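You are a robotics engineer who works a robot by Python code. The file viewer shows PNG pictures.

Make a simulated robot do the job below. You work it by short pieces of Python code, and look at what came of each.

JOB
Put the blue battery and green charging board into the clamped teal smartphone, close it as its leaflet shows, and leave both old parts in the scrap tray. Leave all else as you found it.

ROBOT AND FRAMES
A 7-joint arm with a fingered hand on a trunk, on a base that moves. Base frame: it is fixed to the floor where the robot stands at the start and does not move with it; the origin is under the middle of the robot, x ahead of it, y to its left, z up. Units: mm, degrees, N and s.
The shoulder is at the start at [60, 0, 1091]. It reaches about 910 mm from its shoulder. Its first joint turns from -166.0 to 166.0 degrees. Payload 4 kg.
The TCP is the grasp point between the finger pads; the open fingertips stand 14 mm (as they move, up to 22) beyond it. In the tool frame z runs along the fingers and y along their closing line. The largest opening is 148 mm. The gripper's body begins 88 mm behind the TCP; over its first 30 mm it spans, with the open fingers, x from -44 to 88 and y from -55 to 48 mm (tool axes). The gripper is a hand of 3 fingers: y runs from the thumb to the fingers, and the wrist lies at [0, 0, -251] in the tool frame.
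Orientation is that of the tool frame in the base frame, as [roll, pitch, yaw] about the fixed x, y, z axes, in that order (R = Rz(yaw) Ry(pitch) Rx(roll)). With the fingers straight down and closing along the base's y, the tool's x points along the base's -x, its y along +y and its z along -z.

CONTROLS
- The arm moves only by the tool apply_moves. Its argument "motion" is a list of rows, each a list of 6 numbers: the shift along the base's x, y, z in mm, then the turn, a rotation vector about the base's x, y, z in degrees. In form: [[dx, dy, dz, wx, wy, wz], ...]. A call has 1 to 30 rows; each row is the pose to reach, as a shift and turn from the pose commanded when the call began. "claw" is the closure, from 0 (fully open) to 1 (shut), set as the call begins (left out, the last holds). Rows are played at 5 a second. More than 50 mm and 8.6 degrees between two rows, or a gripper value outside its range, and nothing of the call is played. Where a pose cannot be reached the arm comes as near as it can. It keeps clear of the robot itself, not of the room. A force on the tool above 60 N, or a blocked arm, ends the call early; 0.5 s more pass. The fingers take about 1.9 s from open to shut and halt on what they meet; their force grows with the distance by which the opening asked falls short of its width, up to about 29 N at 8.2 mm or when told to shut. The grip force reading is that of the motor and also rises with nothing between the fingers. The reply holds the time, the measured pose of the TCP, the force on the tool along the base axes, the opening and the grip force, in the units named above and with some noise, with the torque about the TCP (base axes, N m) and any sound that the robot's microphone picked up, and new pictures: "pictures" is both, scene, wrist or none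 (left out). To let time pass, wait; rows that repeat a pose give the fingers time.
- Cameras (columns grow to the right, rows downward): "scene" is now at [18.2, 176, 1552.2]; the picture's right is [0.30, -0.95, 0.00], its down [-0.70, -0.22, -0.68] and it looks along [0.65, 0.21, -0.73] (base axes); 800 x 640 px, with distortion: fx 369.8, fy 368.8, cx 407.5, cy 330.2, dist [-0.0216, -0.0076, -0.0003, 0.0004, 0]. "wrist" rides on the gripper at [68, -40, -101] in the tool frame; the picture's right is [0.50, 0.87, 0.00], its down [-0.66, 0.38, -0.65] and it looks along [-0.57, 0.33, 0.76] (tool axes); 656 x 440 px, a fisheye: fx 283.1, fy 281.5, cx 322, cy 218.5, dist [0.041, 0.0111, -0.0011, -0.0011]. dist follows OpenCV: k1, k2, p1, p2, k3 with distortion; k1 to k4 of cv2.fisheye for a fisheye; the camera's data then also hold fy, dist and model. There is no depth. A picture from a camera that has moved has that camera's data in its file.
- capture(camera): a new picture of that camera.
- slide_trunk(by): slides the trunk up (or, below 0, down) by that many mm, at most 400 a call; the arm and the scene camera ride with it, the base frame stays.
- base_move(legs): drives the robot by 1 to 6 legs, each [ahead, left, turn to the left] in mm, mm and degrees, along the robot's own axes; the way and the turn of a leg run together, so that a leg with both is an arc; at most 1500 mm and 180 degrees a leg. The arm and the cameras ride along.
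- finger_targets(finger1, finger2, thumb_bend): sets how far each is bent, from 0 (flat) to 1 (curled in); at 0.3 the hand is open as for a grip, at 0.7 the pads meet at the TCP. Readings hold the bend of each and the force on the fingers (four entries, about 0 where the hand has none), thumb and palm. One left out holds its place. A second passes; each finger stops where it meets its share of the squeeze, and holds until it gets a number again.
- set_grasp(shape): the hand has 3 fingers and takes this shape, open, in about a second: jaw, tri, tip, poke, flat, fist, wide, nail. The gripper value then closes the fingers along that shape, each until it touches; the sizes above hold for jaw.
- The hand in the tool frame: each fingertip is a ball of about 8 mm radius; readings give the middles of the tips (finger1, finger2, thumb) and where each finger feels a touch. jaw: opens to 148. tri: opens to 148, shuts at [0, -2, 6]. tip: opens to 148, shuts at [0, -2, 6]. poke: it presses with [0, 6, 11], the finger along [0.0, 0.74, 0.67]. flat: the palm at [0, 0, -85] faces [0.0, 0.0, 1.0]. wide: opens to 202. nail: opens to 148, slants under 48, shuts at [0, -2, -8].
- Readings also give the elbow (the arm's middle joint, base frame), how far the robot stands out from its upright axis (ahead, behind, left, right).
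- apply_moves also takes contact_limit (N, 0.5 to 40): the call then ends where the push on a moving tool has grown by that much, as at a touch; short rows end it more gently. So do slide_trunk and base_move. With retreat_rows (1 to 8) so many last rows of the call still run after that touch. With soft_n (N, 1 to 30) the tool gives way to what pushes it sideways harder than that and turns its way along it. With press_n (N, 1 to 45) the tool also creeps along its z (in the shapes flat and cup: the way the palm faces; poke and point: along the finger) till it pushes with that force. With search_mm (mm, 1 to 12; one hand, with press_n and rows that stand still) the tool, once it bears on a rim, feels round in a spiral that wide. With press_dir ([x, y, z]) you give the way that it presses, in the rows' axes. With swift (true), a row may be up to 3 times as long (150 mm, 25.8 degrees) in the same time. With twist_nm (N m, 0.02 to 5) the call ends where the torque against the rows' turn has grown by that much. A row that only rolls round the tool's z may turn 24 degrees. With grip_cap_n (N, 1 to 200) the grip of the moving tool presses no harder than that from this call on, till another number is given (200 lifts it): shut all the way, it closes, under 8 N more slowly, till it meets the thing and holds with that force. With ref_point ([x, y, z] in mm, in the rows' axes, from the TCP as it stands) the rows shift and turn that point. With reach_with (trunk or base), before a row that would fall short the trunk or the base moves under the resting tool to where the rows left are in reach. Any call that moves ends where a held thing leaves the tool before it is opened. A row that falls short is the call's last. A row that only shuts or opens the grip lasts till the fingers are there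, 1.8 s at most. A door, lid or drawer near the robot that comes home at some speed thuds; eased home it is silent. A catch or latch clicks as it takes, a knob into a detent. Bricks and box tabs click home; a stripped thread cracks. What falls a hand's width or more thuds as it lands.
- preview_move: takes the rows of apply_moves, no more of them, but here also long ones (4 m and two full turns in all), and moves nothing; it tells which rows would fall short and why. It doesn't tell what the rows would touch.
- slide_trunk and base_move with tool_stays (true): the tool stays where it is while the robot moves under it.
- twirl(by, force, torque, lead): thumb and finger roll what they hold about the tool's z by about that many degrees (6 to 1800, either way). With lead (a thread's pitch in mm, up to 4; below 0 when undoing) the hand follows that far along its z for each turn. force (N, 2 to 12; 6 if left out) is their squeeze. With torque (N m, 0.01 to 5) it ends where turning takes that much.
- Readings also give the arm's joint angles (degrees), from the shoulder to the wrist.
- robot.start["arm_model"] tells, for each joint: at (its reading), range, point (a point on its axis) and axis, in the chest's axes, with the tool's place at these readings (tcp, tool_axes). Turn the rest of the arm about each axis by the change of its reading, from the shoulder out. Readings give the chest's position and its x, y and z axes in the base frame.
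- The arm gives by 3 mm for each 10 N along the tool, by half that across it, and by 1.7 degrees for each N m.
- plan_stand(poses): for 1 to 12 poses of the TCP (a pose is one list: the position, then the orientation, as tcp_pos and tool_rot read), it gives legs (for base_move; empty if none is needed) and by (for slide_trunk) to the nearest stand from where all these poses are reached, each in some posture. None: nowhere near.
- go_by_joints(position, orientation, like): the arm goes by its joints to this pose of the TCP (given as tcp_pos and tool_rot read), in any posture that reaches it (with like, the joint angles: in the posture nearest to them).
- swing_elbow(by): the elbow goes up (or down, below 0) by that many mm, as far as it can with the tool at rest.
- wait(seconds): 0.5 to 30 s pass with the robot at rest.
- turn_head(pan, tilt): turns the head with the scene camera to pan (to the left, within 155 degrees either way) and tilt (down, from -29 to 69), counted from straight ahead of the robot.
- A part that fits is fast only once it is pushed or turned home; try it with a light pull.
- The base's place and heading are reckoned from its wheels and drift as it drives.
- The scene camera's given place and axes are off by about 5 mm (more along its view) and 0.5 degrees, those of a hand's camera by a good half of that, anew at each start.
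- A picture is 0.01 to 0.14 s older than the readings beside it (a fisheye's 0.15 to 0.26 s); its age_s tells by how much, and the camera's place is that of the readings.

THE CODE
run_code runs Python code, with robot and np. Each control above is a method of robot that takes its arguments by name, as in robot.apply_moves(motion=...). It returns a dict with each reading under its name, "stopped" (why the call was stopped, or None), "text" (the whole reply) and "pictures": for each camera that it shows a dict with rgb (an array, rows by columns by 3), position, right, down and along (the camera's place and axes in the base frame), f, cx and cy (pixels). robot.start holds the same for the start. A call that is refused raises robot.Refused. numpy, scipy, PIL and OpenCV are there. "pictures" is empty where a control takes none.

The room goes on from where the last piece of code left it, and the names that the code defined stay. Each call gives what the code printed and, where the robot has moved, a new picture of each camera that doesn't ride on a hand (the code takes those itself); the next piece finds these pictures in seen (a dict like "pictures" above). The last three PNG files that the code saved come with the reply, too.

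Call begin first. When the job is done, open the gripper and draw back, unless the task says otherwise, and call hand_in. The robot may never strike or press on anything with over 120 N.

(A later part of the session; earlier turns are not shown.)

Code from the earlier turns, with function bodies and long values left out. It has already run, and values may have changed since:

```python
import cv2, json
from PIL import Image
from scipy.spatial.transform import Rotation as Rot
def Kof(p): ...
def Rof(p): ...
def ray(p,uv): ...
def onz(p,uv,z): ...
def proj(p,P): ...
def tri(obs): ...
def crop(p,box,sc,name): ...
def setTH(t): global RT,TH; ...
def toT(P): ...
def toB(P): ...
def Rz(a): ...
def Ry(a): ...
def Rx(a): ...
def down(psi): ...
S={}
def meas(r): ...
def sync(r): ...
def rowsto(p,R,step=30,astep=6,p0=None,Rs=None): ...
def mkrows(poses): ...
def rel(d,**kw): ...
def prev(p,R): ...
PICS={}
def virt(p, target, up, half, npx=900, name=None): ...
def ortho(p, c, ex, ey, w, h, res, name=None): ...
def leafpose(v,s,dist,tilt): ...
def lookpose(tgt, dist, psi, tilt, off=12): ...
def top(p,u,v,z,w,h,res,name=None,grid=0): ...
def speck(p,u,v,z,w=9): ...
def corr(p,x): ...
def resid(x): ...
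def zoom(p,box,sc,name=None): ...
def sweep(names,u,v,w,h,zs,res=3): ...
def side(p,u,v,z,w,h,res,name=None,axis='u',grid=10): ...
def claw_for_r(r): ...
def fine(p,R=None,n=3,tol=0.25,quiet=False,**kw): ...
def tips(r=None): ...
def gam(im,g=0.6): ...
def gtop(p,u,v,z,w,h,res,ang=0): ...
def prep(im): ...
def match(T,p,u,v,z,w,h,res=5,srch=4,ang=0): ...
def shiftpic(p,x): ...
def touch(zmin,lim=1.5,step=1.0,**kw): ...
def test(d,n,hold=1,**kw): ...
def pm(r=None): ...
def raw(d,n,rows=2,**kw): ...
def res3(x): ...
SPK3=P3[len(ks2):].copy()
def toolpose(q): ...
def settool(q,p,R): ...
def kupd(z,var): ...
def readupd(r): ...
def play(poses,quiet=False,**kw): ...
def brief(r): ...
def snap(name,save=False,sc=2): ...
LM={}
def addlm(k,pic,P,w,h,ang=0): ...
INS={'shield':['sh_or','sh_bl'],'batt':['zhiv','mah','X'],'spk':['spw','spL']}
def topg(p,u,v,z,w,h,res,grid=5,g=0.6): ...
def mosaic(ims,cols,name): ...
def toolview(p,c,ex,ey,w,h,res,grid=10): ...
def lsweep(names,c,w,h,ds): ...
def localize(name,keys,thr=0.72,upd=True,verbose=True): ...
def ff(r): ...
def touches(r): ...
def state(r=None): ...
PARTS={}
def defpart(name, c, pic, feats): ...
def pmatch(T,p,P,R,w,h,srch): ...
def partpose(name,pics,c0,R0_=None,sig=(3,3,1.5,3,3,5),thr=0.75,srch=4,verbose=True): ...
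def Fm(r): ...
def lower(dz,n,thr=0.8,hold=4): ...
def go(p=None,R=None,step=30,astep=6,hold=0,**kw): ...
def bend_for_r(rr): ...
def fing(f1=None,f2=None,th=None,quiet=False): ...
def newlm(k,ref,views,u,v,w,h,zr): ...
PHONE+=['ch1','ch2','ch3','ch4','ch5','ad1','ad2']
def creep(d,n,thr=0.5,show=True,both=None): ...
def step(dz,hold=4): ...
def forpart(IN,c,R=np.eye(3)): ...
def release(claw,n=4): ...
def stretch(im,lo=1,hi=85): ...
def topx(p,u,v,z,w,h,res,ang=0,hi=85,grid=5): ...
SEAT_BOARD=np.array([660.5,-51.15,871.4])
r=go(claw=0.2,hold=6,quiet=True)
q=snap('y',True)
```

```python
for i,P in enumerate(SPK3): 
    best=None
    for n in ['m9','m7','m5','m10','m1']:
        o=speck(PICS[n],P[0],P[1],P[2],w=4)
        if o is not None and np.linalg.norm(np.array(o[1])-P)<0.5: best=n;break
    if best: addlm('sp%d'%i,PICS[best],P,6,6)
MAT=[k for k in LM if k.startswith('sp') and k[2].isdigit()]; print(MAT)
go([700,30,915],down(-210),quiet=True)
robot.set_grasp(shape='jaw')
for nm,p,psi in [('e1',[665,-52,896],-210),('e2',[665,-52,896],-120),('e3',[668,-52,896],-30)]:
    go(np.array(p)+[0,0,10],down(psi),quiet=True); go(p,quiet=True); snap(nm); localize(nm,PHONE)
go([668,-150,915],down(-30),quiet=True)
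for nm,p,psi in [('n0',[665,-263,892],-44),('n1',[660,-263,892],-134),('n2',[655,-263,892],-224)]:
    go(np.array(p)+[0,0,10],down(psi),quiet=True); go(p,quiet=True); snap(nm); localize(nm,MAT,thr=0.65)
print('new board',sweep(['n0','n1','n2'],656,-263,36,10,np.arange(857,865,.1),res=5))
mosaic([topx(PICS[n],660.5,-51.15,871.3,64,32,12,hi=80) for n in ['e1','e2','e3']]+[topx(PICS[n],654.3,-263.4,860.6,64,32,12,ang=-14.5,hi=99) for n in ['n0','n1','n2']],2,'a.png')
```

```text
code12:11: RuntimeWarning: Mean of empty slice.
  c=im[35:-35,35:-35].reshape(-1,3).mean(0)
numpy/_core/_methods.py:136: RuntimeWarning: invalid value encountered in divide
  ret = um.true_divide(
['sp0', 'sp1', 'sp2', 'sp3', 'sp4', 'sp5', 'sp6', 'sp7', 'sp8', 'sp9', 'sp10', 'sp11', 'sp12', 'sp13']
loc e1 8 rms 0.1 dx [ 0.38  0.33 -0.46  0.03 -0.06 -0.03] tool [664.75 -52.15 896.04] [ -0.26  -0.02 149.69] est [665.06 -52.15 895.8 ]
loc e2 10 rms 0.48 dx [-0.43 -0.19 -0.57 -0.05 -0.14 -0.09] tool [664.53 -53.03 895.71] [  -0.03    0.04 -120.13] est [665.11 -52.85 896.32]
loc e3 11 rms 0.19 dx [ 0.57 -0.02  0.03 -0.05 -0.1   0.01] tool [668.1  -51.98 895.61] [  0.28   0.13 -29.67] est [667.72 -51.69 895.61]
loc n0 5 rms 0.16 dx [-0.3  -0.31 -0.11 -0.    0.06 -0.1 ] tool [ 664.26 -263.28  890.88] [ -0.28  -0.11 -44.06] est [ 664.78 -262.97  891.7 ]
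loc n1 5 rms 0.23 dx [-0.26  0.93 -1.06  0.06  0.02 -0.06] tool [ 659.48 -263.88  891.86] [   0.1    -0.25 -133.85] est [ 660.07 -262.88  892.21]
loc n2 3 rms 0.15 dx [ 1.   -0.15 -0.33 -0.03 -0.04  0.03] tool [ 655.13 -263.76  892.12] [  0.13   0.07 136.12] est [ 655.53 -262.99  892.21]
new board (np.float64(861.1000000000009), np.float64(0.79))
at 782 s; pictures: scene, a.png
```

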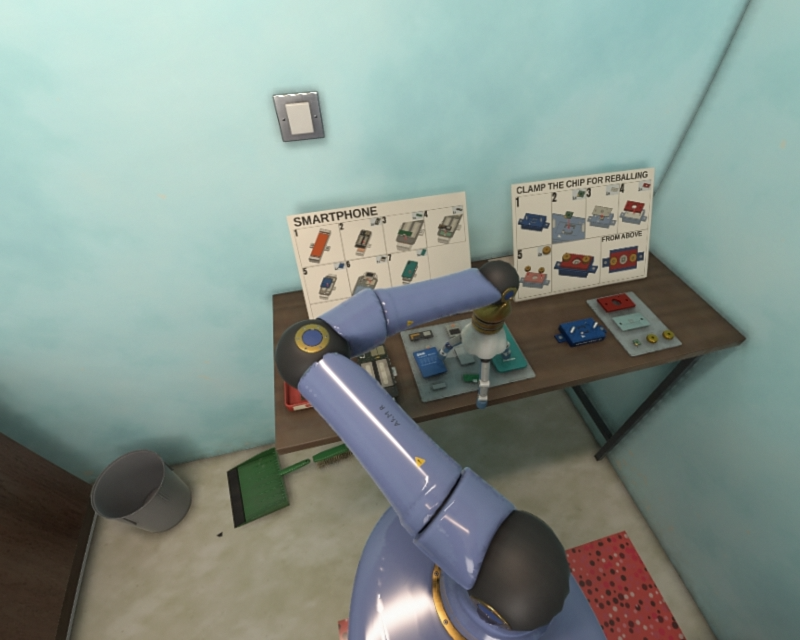

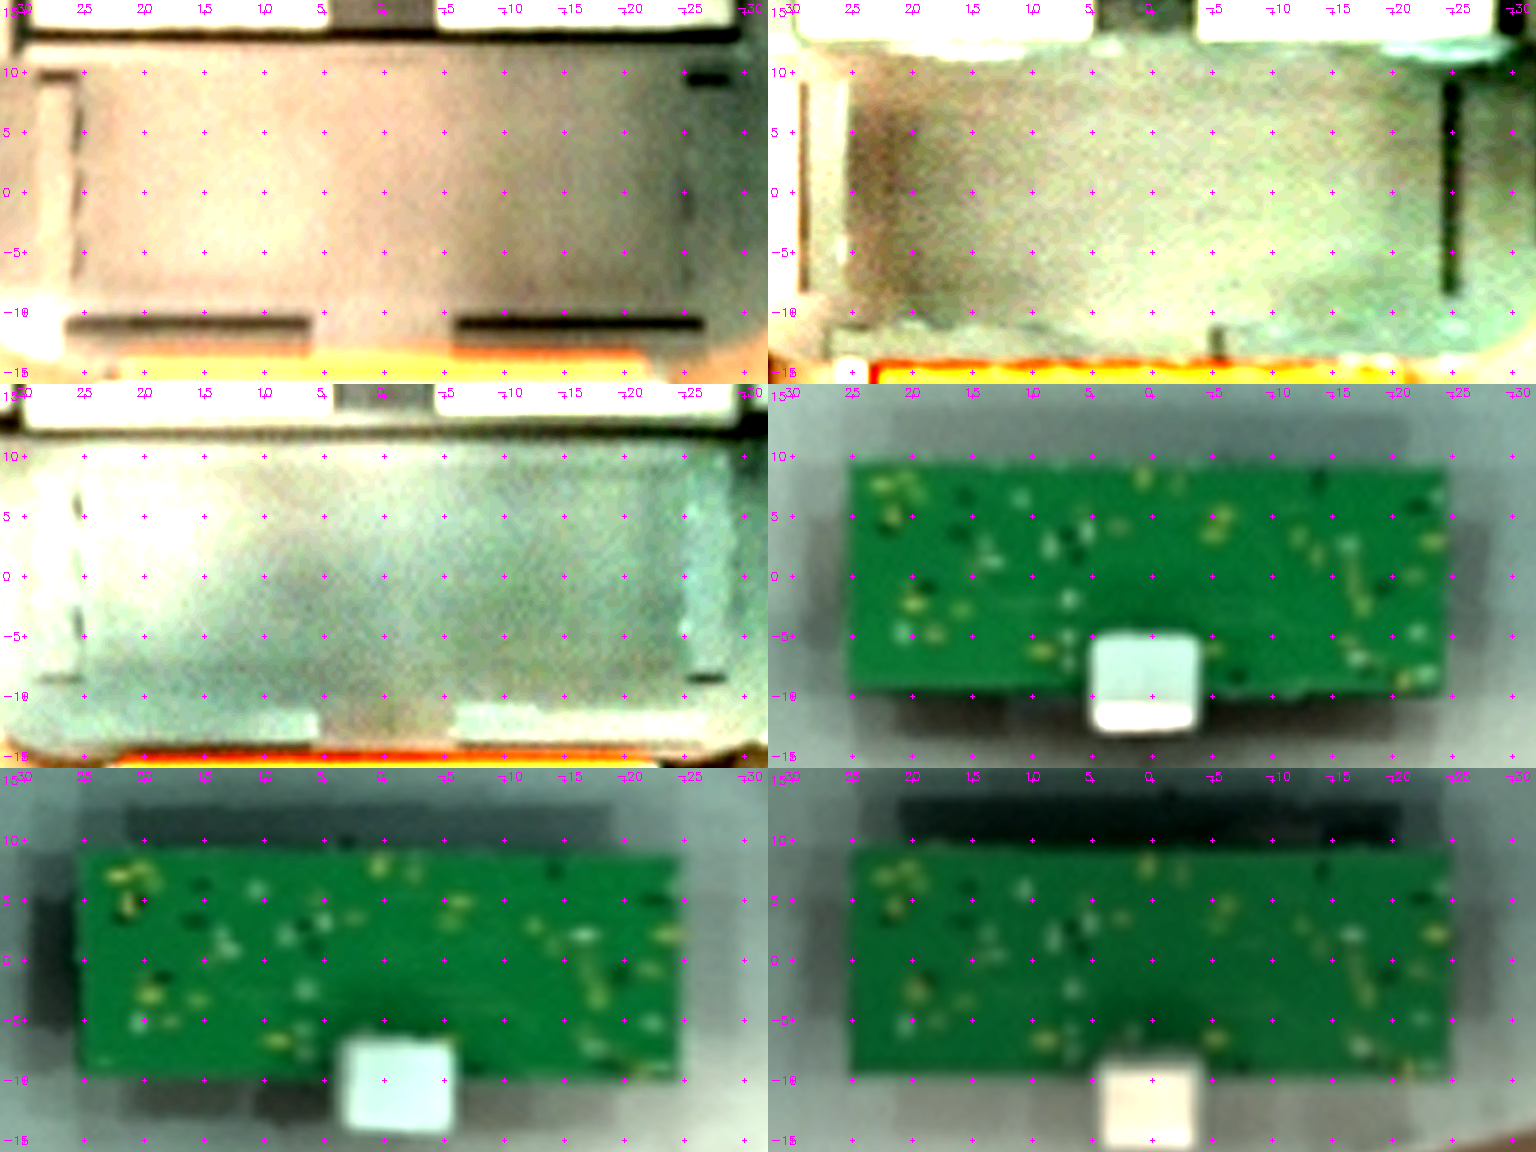

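```python
def defpart2(name,c,R,pic,feats,seat):
    c=np.array(c,float); F=[]
    for f in feats:
        d=np.array(f[:3],float); F.append((d,f[3],f[4],prep(ortho(pic,c+R@d,R@[0,-1,0],R@[1,0,0],f[3],f[4],5))))
    PARTS[name]=dict(c=np.array(seat,float),f=F)
NB_R=Rz(-14.7); NB_c=np.array([654.3,-263.4,861.0])+Rz(-14.5)@[-0.25,0.25,0]
defpart2('board',NB_c,NB_R,PICS['n1'],[(6,20.5,0,7,6),(-3.5,19.5,0,7,7),(2,13.5,0,7,7),(2,6,0,7,7),(4,-5,0,7,7),(-1,-17,0,7,9),(-5,-19,0,8,6),(3,-20,0,8,7)],SEAT_BOARD)
# recentre templates on the n1 outline
c,R=partpose('board',[PICS[n] for n in ['n0','n1','n2']],NB_c,NB_R,sig=(3,3,1,.1,.1,3))
mosaic([topx(PICS[n],*c,64,32,12,ang=Rot.from_matrix(R).as_euler('xyz',degrees=True)[2],hi=99) for n in ['n0','n1','n2','m0']],2,'a.png')
NB=(c,R)
a=Rot.from_matrix(R).as_euler('xyz',degrees=True)[2]
pg=c+Rz(a)@[-9,0,0]; Rg=down(-90+a)
go(S['p']+[0,0,15],quiet=True); go([650,-262,905],Rg,quiet=True)
robot.set_grasp(shape='nail')
r=go([pg[0],pg[1],880],Rg,claw=claw_for_r(15),grip_cap_n=4,hold=8); robot.wait(seconds=1.5)
go([pg[0],pg[1],868],Rg,step=3,quiet=True)
q=snap('x',True); q=localize('x',MAT,thr=0.65); state(); partpose('board',q,c,R,sig=(3,3,.1,.1,.1,3));
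```

```text
board [0, 1, 2, 3, 4, 5, 6, 7, 0, 1, 2, 3, 4, 5, 6, 7, 0, 1, 2, 3, 4, 5, 6, 7] rms 0.24 c [ 654.26 -263.13  861.05] rpy [  0.01  -0.   -14.49] sd [0.04 0.04 0.07 0.09 0.1  0.14] | to seat [  -6.24 -211.98  -10.35]
est [ 645.3 -260.4  880. ] read [ 644.9 -259.7  880.1] rpy [   0.2   -0.1 -104.4] F [ 0.1 -0.2  0.2] gap 22.9 grip 0.1 ff [0.1, 0.1, 0.1] | stop: -
loc x 5 rms 0.12 dx [ 0.23  0.14  0.12  0.02 -0.03 -0.07] tool [ 643.9  -261.48  867.42] [   0.26   -0.14 -104.46] est [ 645.09 -260.93  868.23]
 tips [[653.6, -250.7, 874.9], [649.0, -275.5, 875.4], [629.3, -257.9, 875.7]] 
 touch None tool tips [[12.6, 6.4, -7.2], [-12.5, 8.2, -7.6], [-0.4, -15.3, -8.0]]
partpose: too few
at 794 s; pictures: scene, a.png, x.png
```

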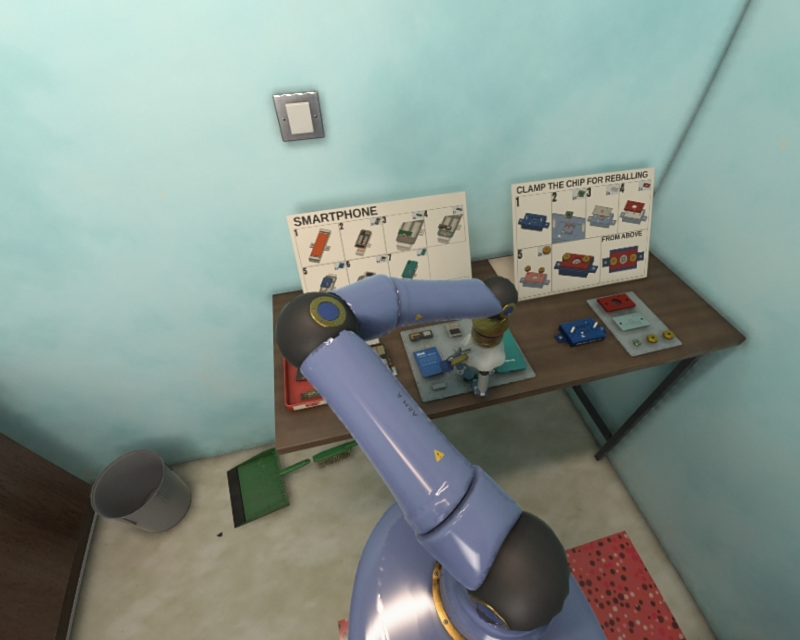

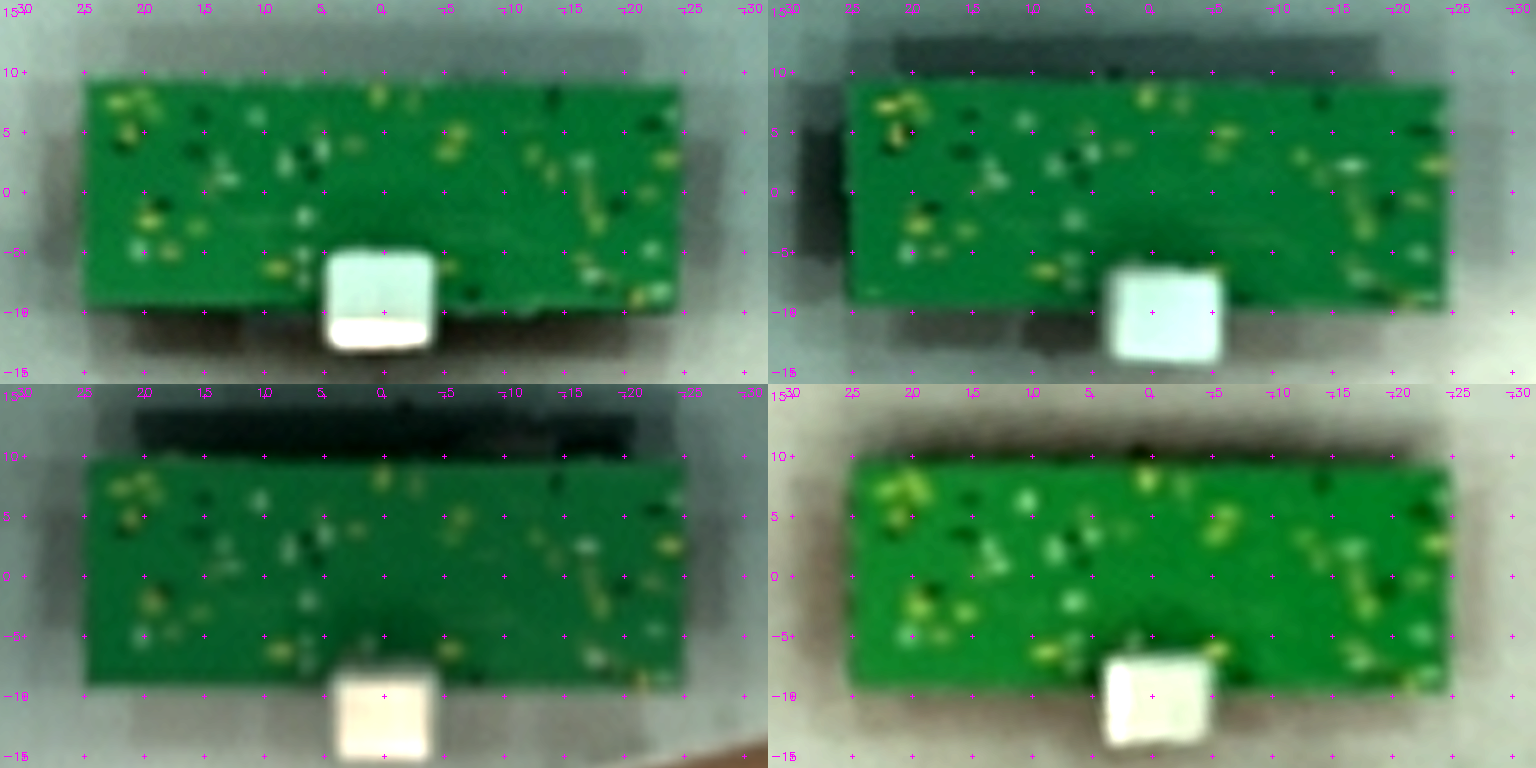

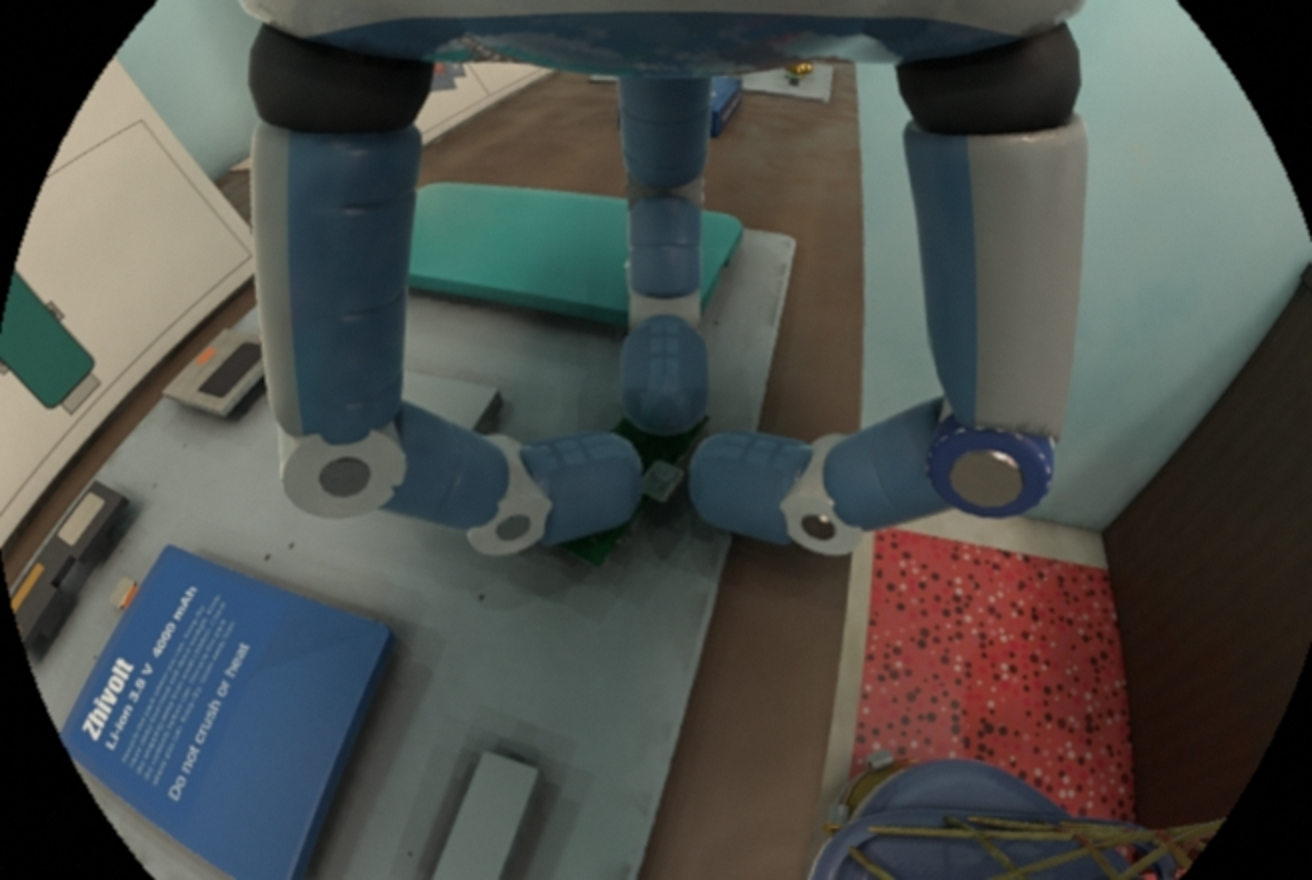

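```python
go([pg[0],pg[1],863.6],Rg,step=2,quiet=True)
r=creep([0,0,-0.3],14,thr=0.3); state()
r,h,st=step(0.2)
q0=snap('nb0'); q0=localize('nb0',MAT,thr=0.65)
r=go(claw=1.0,grip_cap_n=4,hold=10); state()
q1=snap('nb1'); q1=localize('nb1',MAT,thr=0.65,upd=False)
a=-14.5
mosaic([topx(q,*NB[0],64,32,12,ang=a,hi=60) for q in (q0,q1)],1,'a.png')
```

```text
[ 645.61 -260.83  863.2 ] [0. 0. 0.] [-0.7  0.1  0.1] None 
[ 645.69 -260.79  862.86] [0. 0. 0.] [-0.   0.1 -0.3] None 
[ 645.74 -260.76  862.6 ] [0.  0.1 0. ] [-0.1 -0.1  0.4] None 
[ 645.74 -260.76  862.3 ] [0. 0. 0.] [ 0.1 -0.1  0.2] None 
[ 645.81 -260.71  862.06] [0. 0. 0.] [ 0.  -0.1 -0.2] None 
[ 645.87 -260.62  861.82] [0.3 0.1 0. ] [-0.3  0.   0.4] [[656.3, -249.6, 862.0], None, None] 
[ 645.97 -260.68  861.49] [0.3 1.2 0.1] [ 0.3 -0.5  2. ] [None, [650.7, -274.8, 861.7], None] 
 tips [[657.3, -248.7, 870.7], [650.8, -274.8, 869.1], [631.1, -257.2, 869.5]] 
 touch [None, [650.7, -274.8, 861.7], None] tool tips [[14.4, 8.0, -9.2], [-12.5, 8.2, -7.6], [-0.4, -15.3, -8.0]]
[ 645.96 -260.69  861.7 ] [0.3 0.3 0.1] g 0.0 F [ 0.3 -0.3  0.6] None [-7.9 -8.7 -8. ] [] 
loc nb0 5 rms 0.16 dx [-1.06  0.8  -0.62  0.04  0.01 -0.15] tool [ 645.76 -261.17  861.37] [  -0.14    0.22 -104.53] est [ 645.96 -260.69  861.7 ]
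est [ 645.9 -260.9  861.6] read [ 645.8 -260.7  862. ] rpy [  -0.2    0.2 -104.6] F [-0.2 -0.1  1.6] gap 4.4 grip 3.9 ff [4.4, 3.6, 3.2] | stop: -
 tips [[653.2, -252.7, 869.2], [647.3, -270.7, 869.4], [636.1, -258.4, 870.1]] 
 touch [[649.4, -255.2, 862.6], [646.8, -265.7, 863.8], [641.1, -258.8, 863.1]] tool tips [[9.8, 5.0, -7.6], [-9.1, 3.8, -7.8], [0.0, -10.1, -8.5]]
loc nb1 4 rms 0.17 dx [-0.97  0.7  -0.61  0.04  0.03 -0.1 ] tool [ 645.74 -261.3   861.66] [  -0.16    0.22 -104.49] est [ 645.88 -260.87  861.6 ]
at 805 s; pictures: scene, a.png
```

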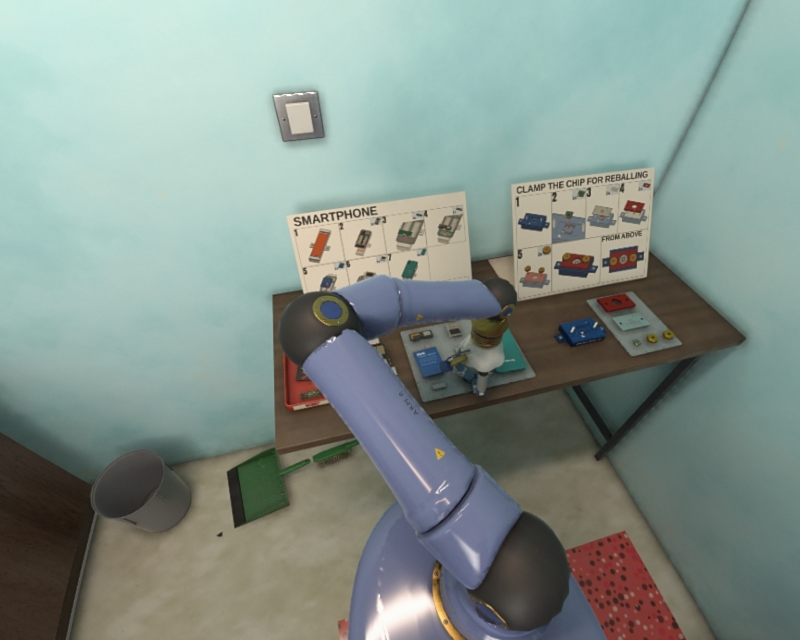

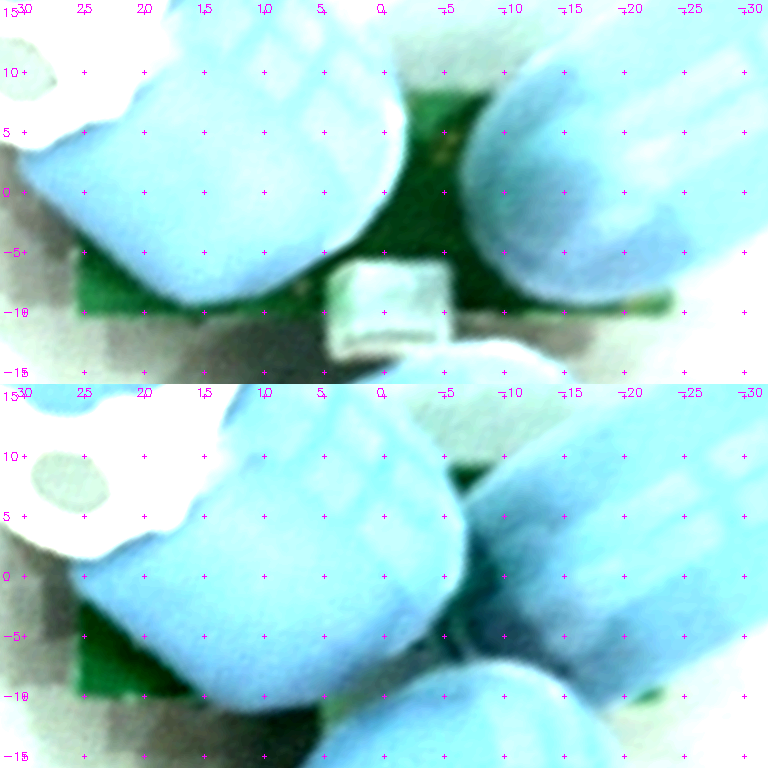

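```python
print([ (f[0],f[1],f[2]) for f in PARTS['board']['f']])
print(PHONE, MAT, INS)
Image.fromarray(PICS['nb1']['rgb']).resize((1312,880),Image.LANCZOS).save('cur.png')
```

```text
[(array([ 6. , 20.5,  0. ]), 7, 6), (array([-3.5, 19.5,  0. ]), 7, 7), (array([ 2. , 13.5,  0. ]), 7, 7), (array([2., 6., 0.]), 7, 7), (array([ 4., -5.,  0.]), 7, 7), (array([ -1., -17.,   0.]), 7, 9), (array([ -5., -19.,   0.]), 8, 6), (array([  3., -20.,   0.]), 8, 7)]
['cam1', 'cam2', 'mb1', 'mb2', 'mb3', 'rl1', 'rl2', 'rr1', 'rr2', 'rl3', 'rr3', 'ch1', 'ch2', 'ch3', 'ch4', 'ch5', 'ad1', 'ad2'] ['sp0', 'sp1', 'sp2', 'sp3', 'sp4', 'sp5', 'sp6', 'sp7', 'sp8', 'sp9', 'sp10', 'sp11', 'sp12', 'sp13'] {'shield': ['sh_or', 'sh_bl'], 'batt': ['zhiv', 'mah', 'X'], 'spk': ['spw', 'spL']}
at 805 s; pictures: cur.png
```

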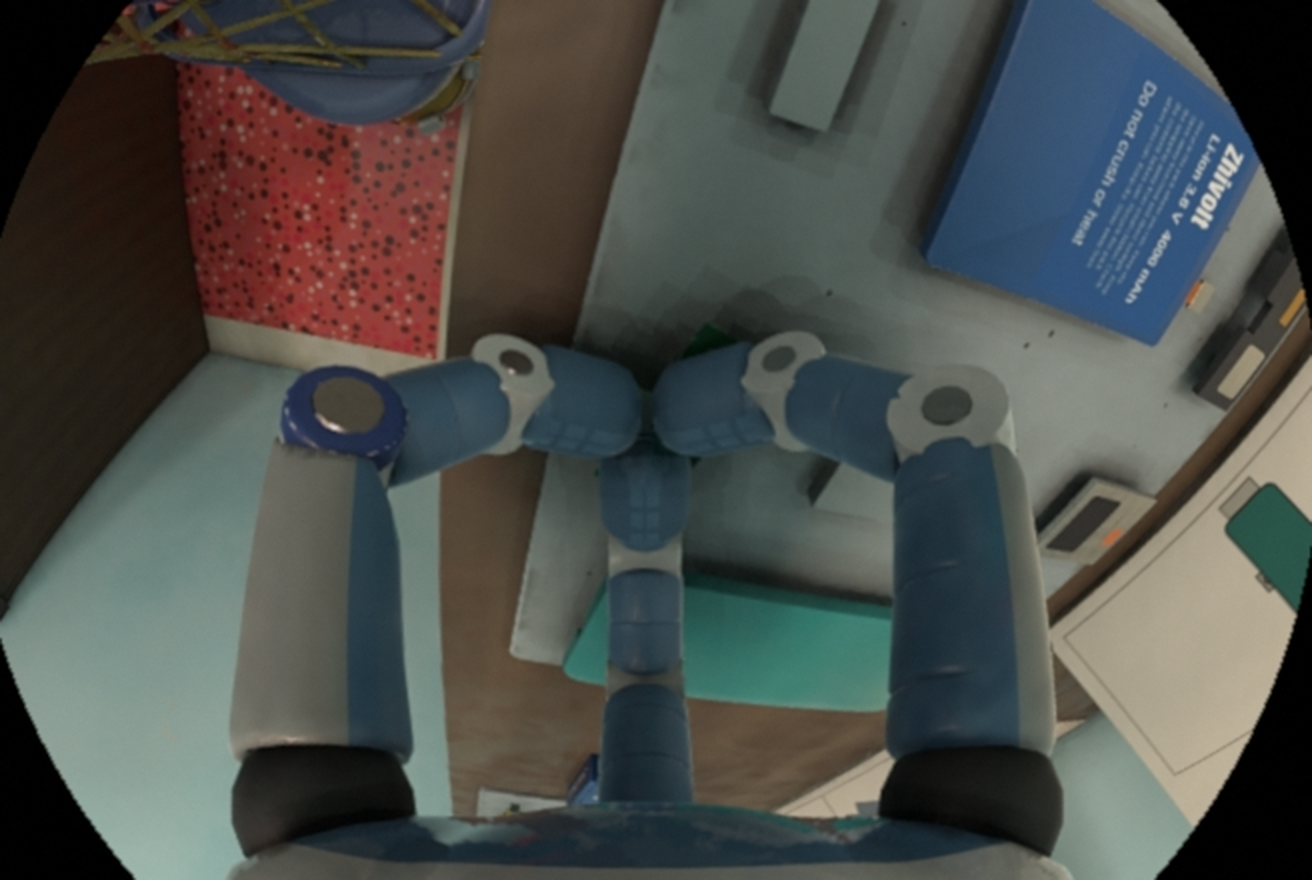

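```python
for dz in (1,1.5,2.5,5):
    r,h,st=step(dz)
p=snap('nb2',True)
print(toolpose(p))
```

```text
[ 645.96 -260.82  862.61] [3.8 3.3 2.8] g 3.7 F [-0.1  0.2  0.1] [[649.3, -256.5, 863.4], [646.6, -265.0, 864.2], [641.2, -258.8, 863.1]] [-7.6 -7.8 -8.5] [] 
[ 646.04 -260.8   864.11] [3.7 2.9 3.4] g 4.0 F [-0.1  0.2  0.2] [[649.4, -255.6, 865.0], [647.1, -265.4, 864.8], [640.9, -259.4, 865.1]] [-7.6 -7.8 -8.5] [] 
[ 646.04 -260.84  866.59] [3.6 2.9 3.3] g 3.7 F [-0.1  0.3 -0.4] [[649.5, -256.6, 868.1], [646.6, -264.9, 867.3], [641.0, -259.7, 867.9]] [-7.6 -7.8 -8.5] [] 
[ 646.07 -260.72  871.6 ] [3.5 3.  3.4] g 4.3 F [-0.3  0.2  0. ] [[650.3, -256.3, 872.0], [646.7, -265.2, 872.3], [641.4, -259.9, 872.8]] [-7.6 -7.8 -8.5] [] 
(array([ 646.61, -260.74,  870.78]), array([[ 0.25,  0.97, -0.  ],
       [ 0.97, -0.25,  0.  ],
       [ 0.  , -0.  , -1.  ]]))
at 810 s; pictures: scene, nb2.png
```

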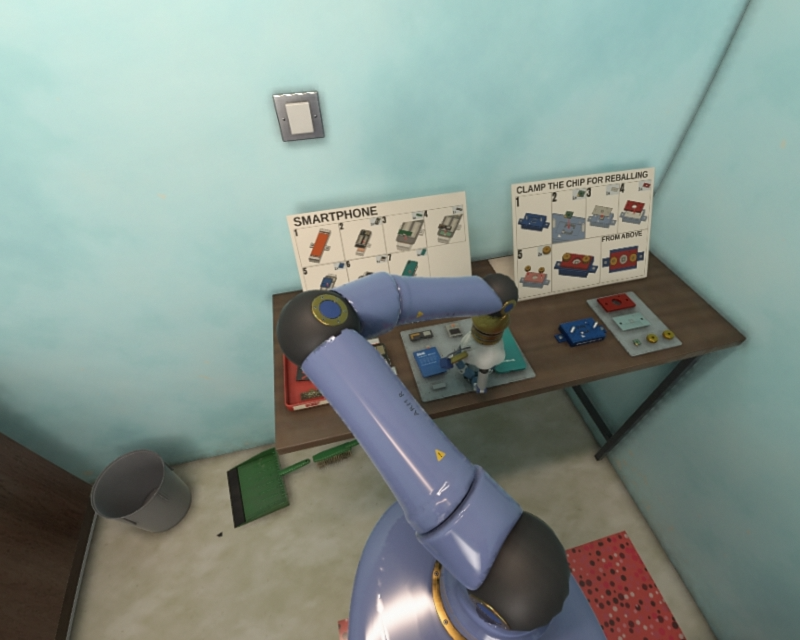

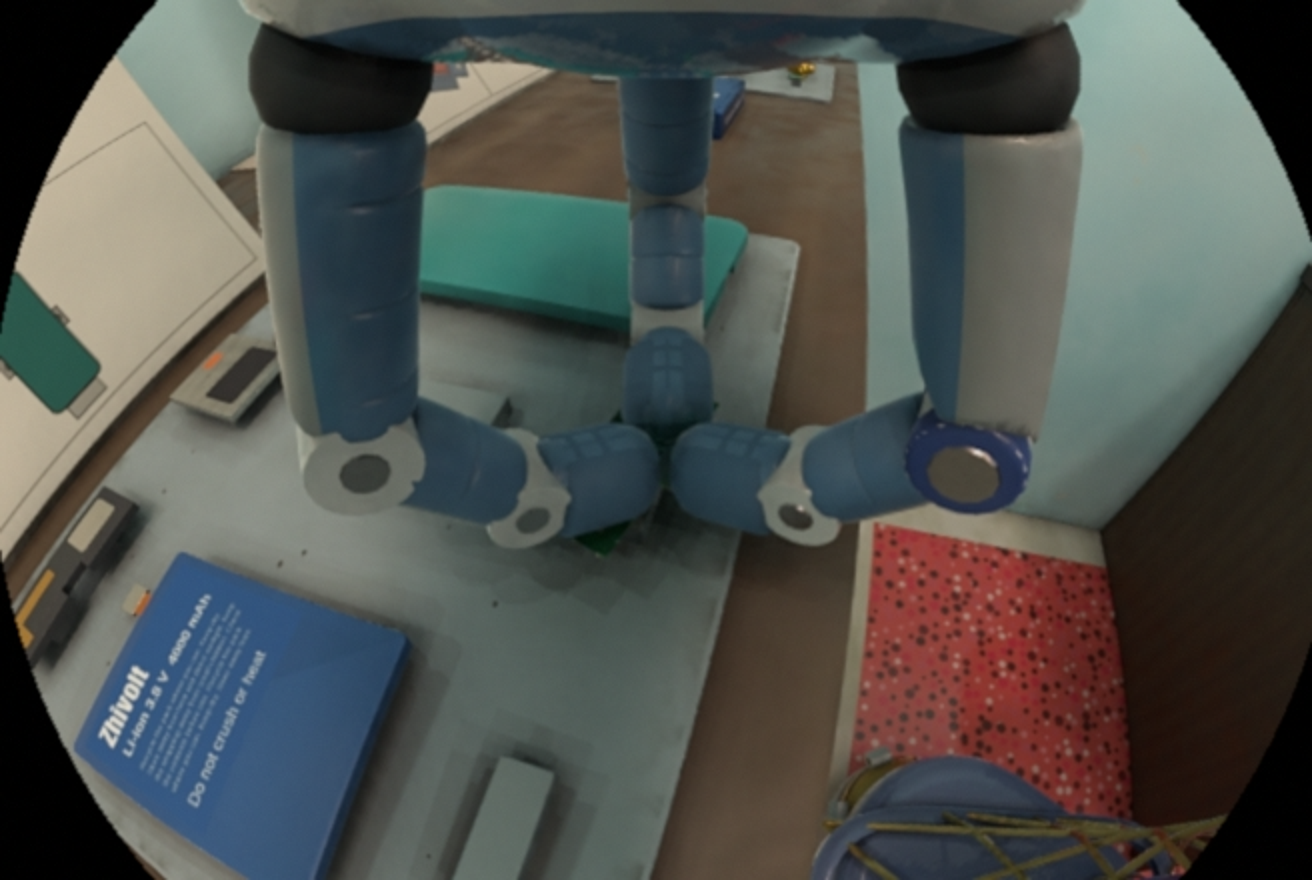

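```python
r=rel([0,0,25],step=8); 
r=go([651.7,-150,900],down(-90),step=15,astep=3)
p=snap('nb3',False)
r=go([651.7,-51.2,890],down(-90),step=15,astep=3,hold=2)
p=snap('nb4',True)
q=localize('nb4',PHONE)
print(toolpose(q), S['p'])
```

```text
est [ 646.1 -260.7  896.6] read [ 646.6 -260.2  897.7] rpy [  -0.2    0.1 -104.5] F [0.9 0.1 1.6] gap 5.0 grip 4.3 ff [3.4, 2.9, 3.2] | stop: -
est [ 652.  -149.6  900.2] read [ 653.1 -148.4  901. ] rpy [ -0.2  -0.1 -90. ] F [ 0.8 -0.1  0. ] gap 5.2 grip 3.6 ff [3.1, 2.4, 3.2] | stop: -
est [652.  -51.7 889.6] read [652.6 -52.8 888.8] rpy [ -0.2   0.  -90. ] F [ 0.1 -0.1  0. ] gap 5.2 grip 3.6 ff [3.0, 2.4, 3.2] | stop: -
loc nb4 5 rms 0.19 dx [-0.02 -0.26  0.29  0.03 -0.05  0.  ] tool [652.03 -52.42 889.42] [ -0.19   0.07 -90.03] est [651.96 -51.67 889.64]
(array([652.03, -52.42, 889.42]), array([[ 0.,  1., -0.],
       [ 1., -0.,  0.],
       [ 0., -0., -1.]])) [652.01 -52.2  889.51]
at 817 s; pictures: scene, nb4.png
```

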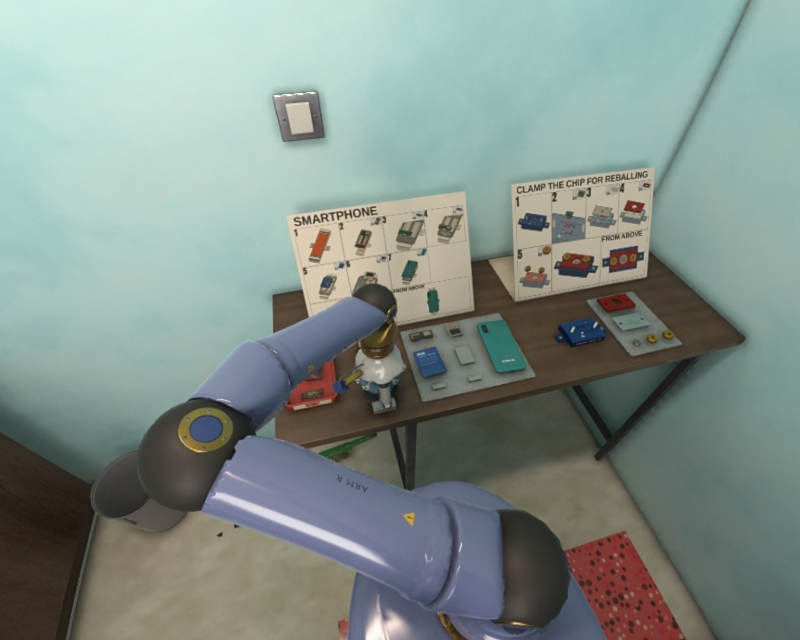

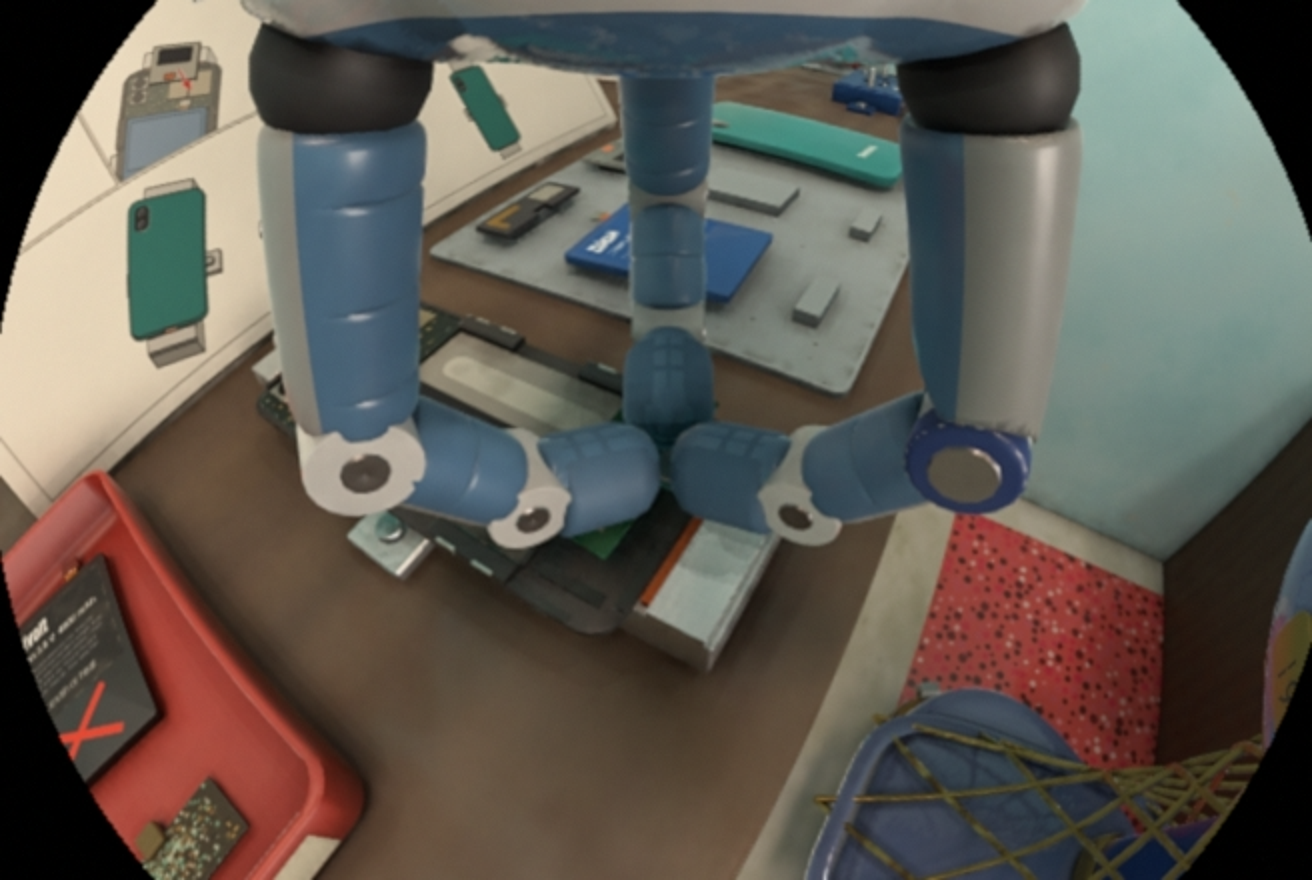

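```python
def inhand(name,yc=8.7,zt=0.6,w=64,h=36,res=12,hi=85):
    p=PICS[name]; tp,tR=toolpose(p)
    c=tp+tR@np.array([0,yc,zt])
    ex=tR@np.array([-1,0,0]); ey=tR@np.array([0,1,0])
    im=ortho(p,c,ex,ey,w,h,res)
    im=gam(np.clip(im.astype(float)*2.0,0,255).astype(np.uint8),0.7).copy()
    # nominal outline
    pts=[(-24.9,-9.4),(24.9,-9.4),(24.9,9.4),(-24.9,9.4)]
    P=[(int(round((w/2+x)*res)),int(round((h/2-y)*res))) for x,y in pts]
    for i in range(4):
        a=np.array(P[i]);b=np.array(P[(i+1)%4])
        for t in np.linspace(0,1,25): cv2.circle(im,tuple((a+(b-a)*t).round().astype(int).tolist()),1,(255,0,255),-1)
    return im
mosaic([inhand(n) for n in ['nb1','nb2','nb3','nb4']],2,'ih.png')
```

```text
at 817 s; pictures: ih.png
```

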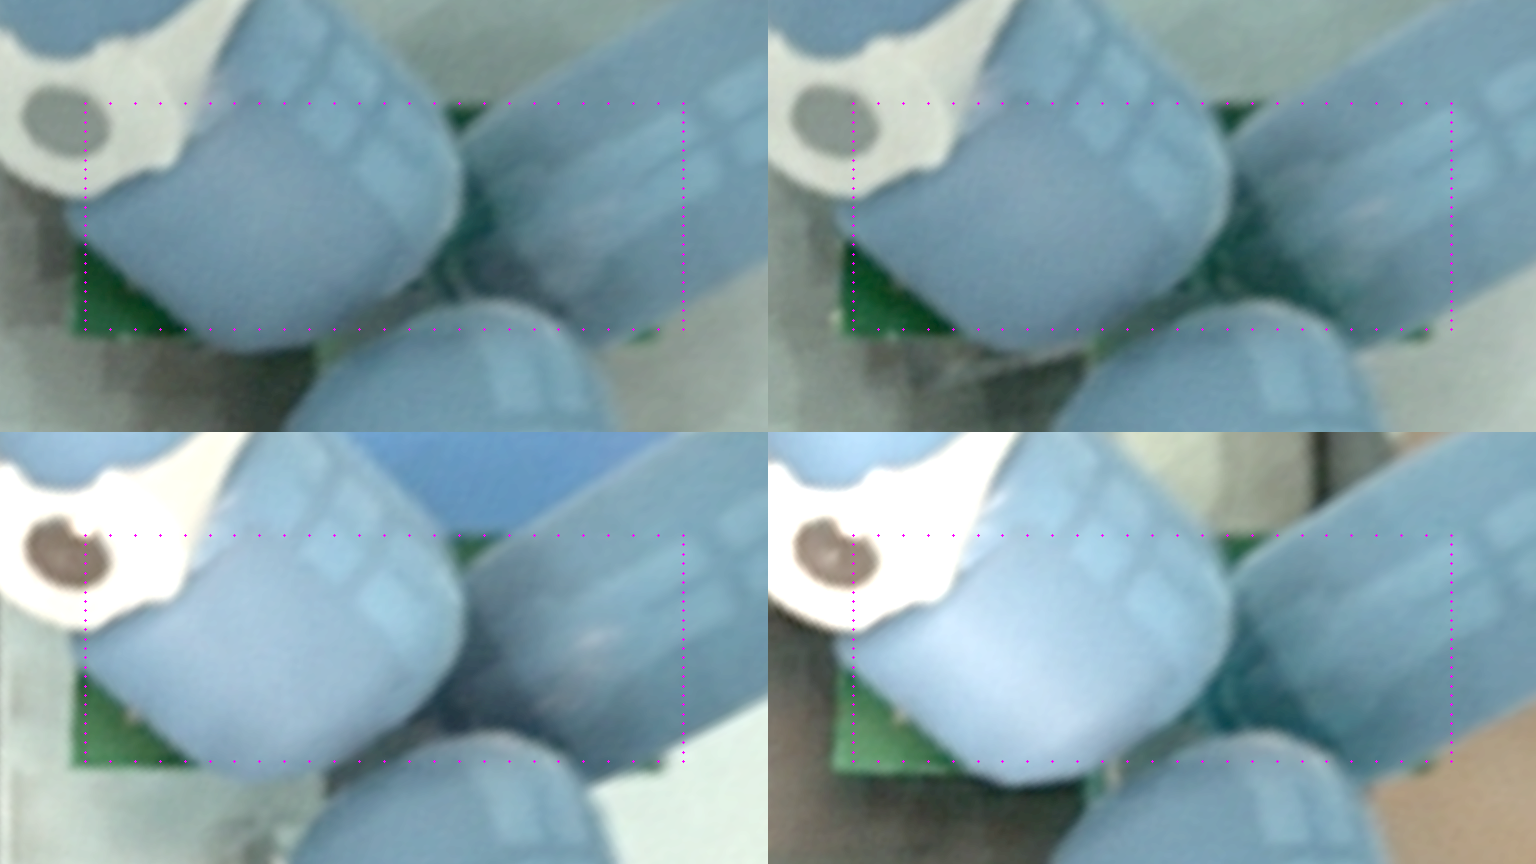

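```python
r=go([651.95,-51.85,877],down(-90),step=5,hold=2)
for n in ('nb5','nb6'):
    p=snap(n,False); q=localize(n,PHONE)
print(S['p'])
q=PICS['nb6']
a=topg(q,660,-51,871.3,90,50,10,g=0.5)
b=topg(PICS['e1'],660,-51,871.3,90,50,10,g=0.5)
mosaic([a,b],1,'t.png')
zoom(q,(200,170,430,340),5,'z.png')
```

```text
est [651.8 -51.9 877. ] read [650.7 -51.9 876.6] rpy [ -0.2   0.  -90.1] F [-0.   0.1  0.4] gap 4.4 grip 3.7 ff [2.8, 2.4, 3.1] | stop: -
loc nb5 5 rms 0.15 dx [ 0.19 -0.    0.03  0.04 -0.09  0.01] tool [651.38 -51.94 877.  ] [ -0.08   0.1  -89.96] est [651.84 -51.85 876.96]
loc nb6 5 rms 0.16 dx [ 0.15  0.02  0.09  0.05 -0.09  0.02] tool [651.33 -51.9  877.06] [ -0.09   0.1  -89.95] est [651.65 -51.89 876.97]
[651.56 -51.89 876.99]
at 819 s; pictures: scene, t.png, z.png
```

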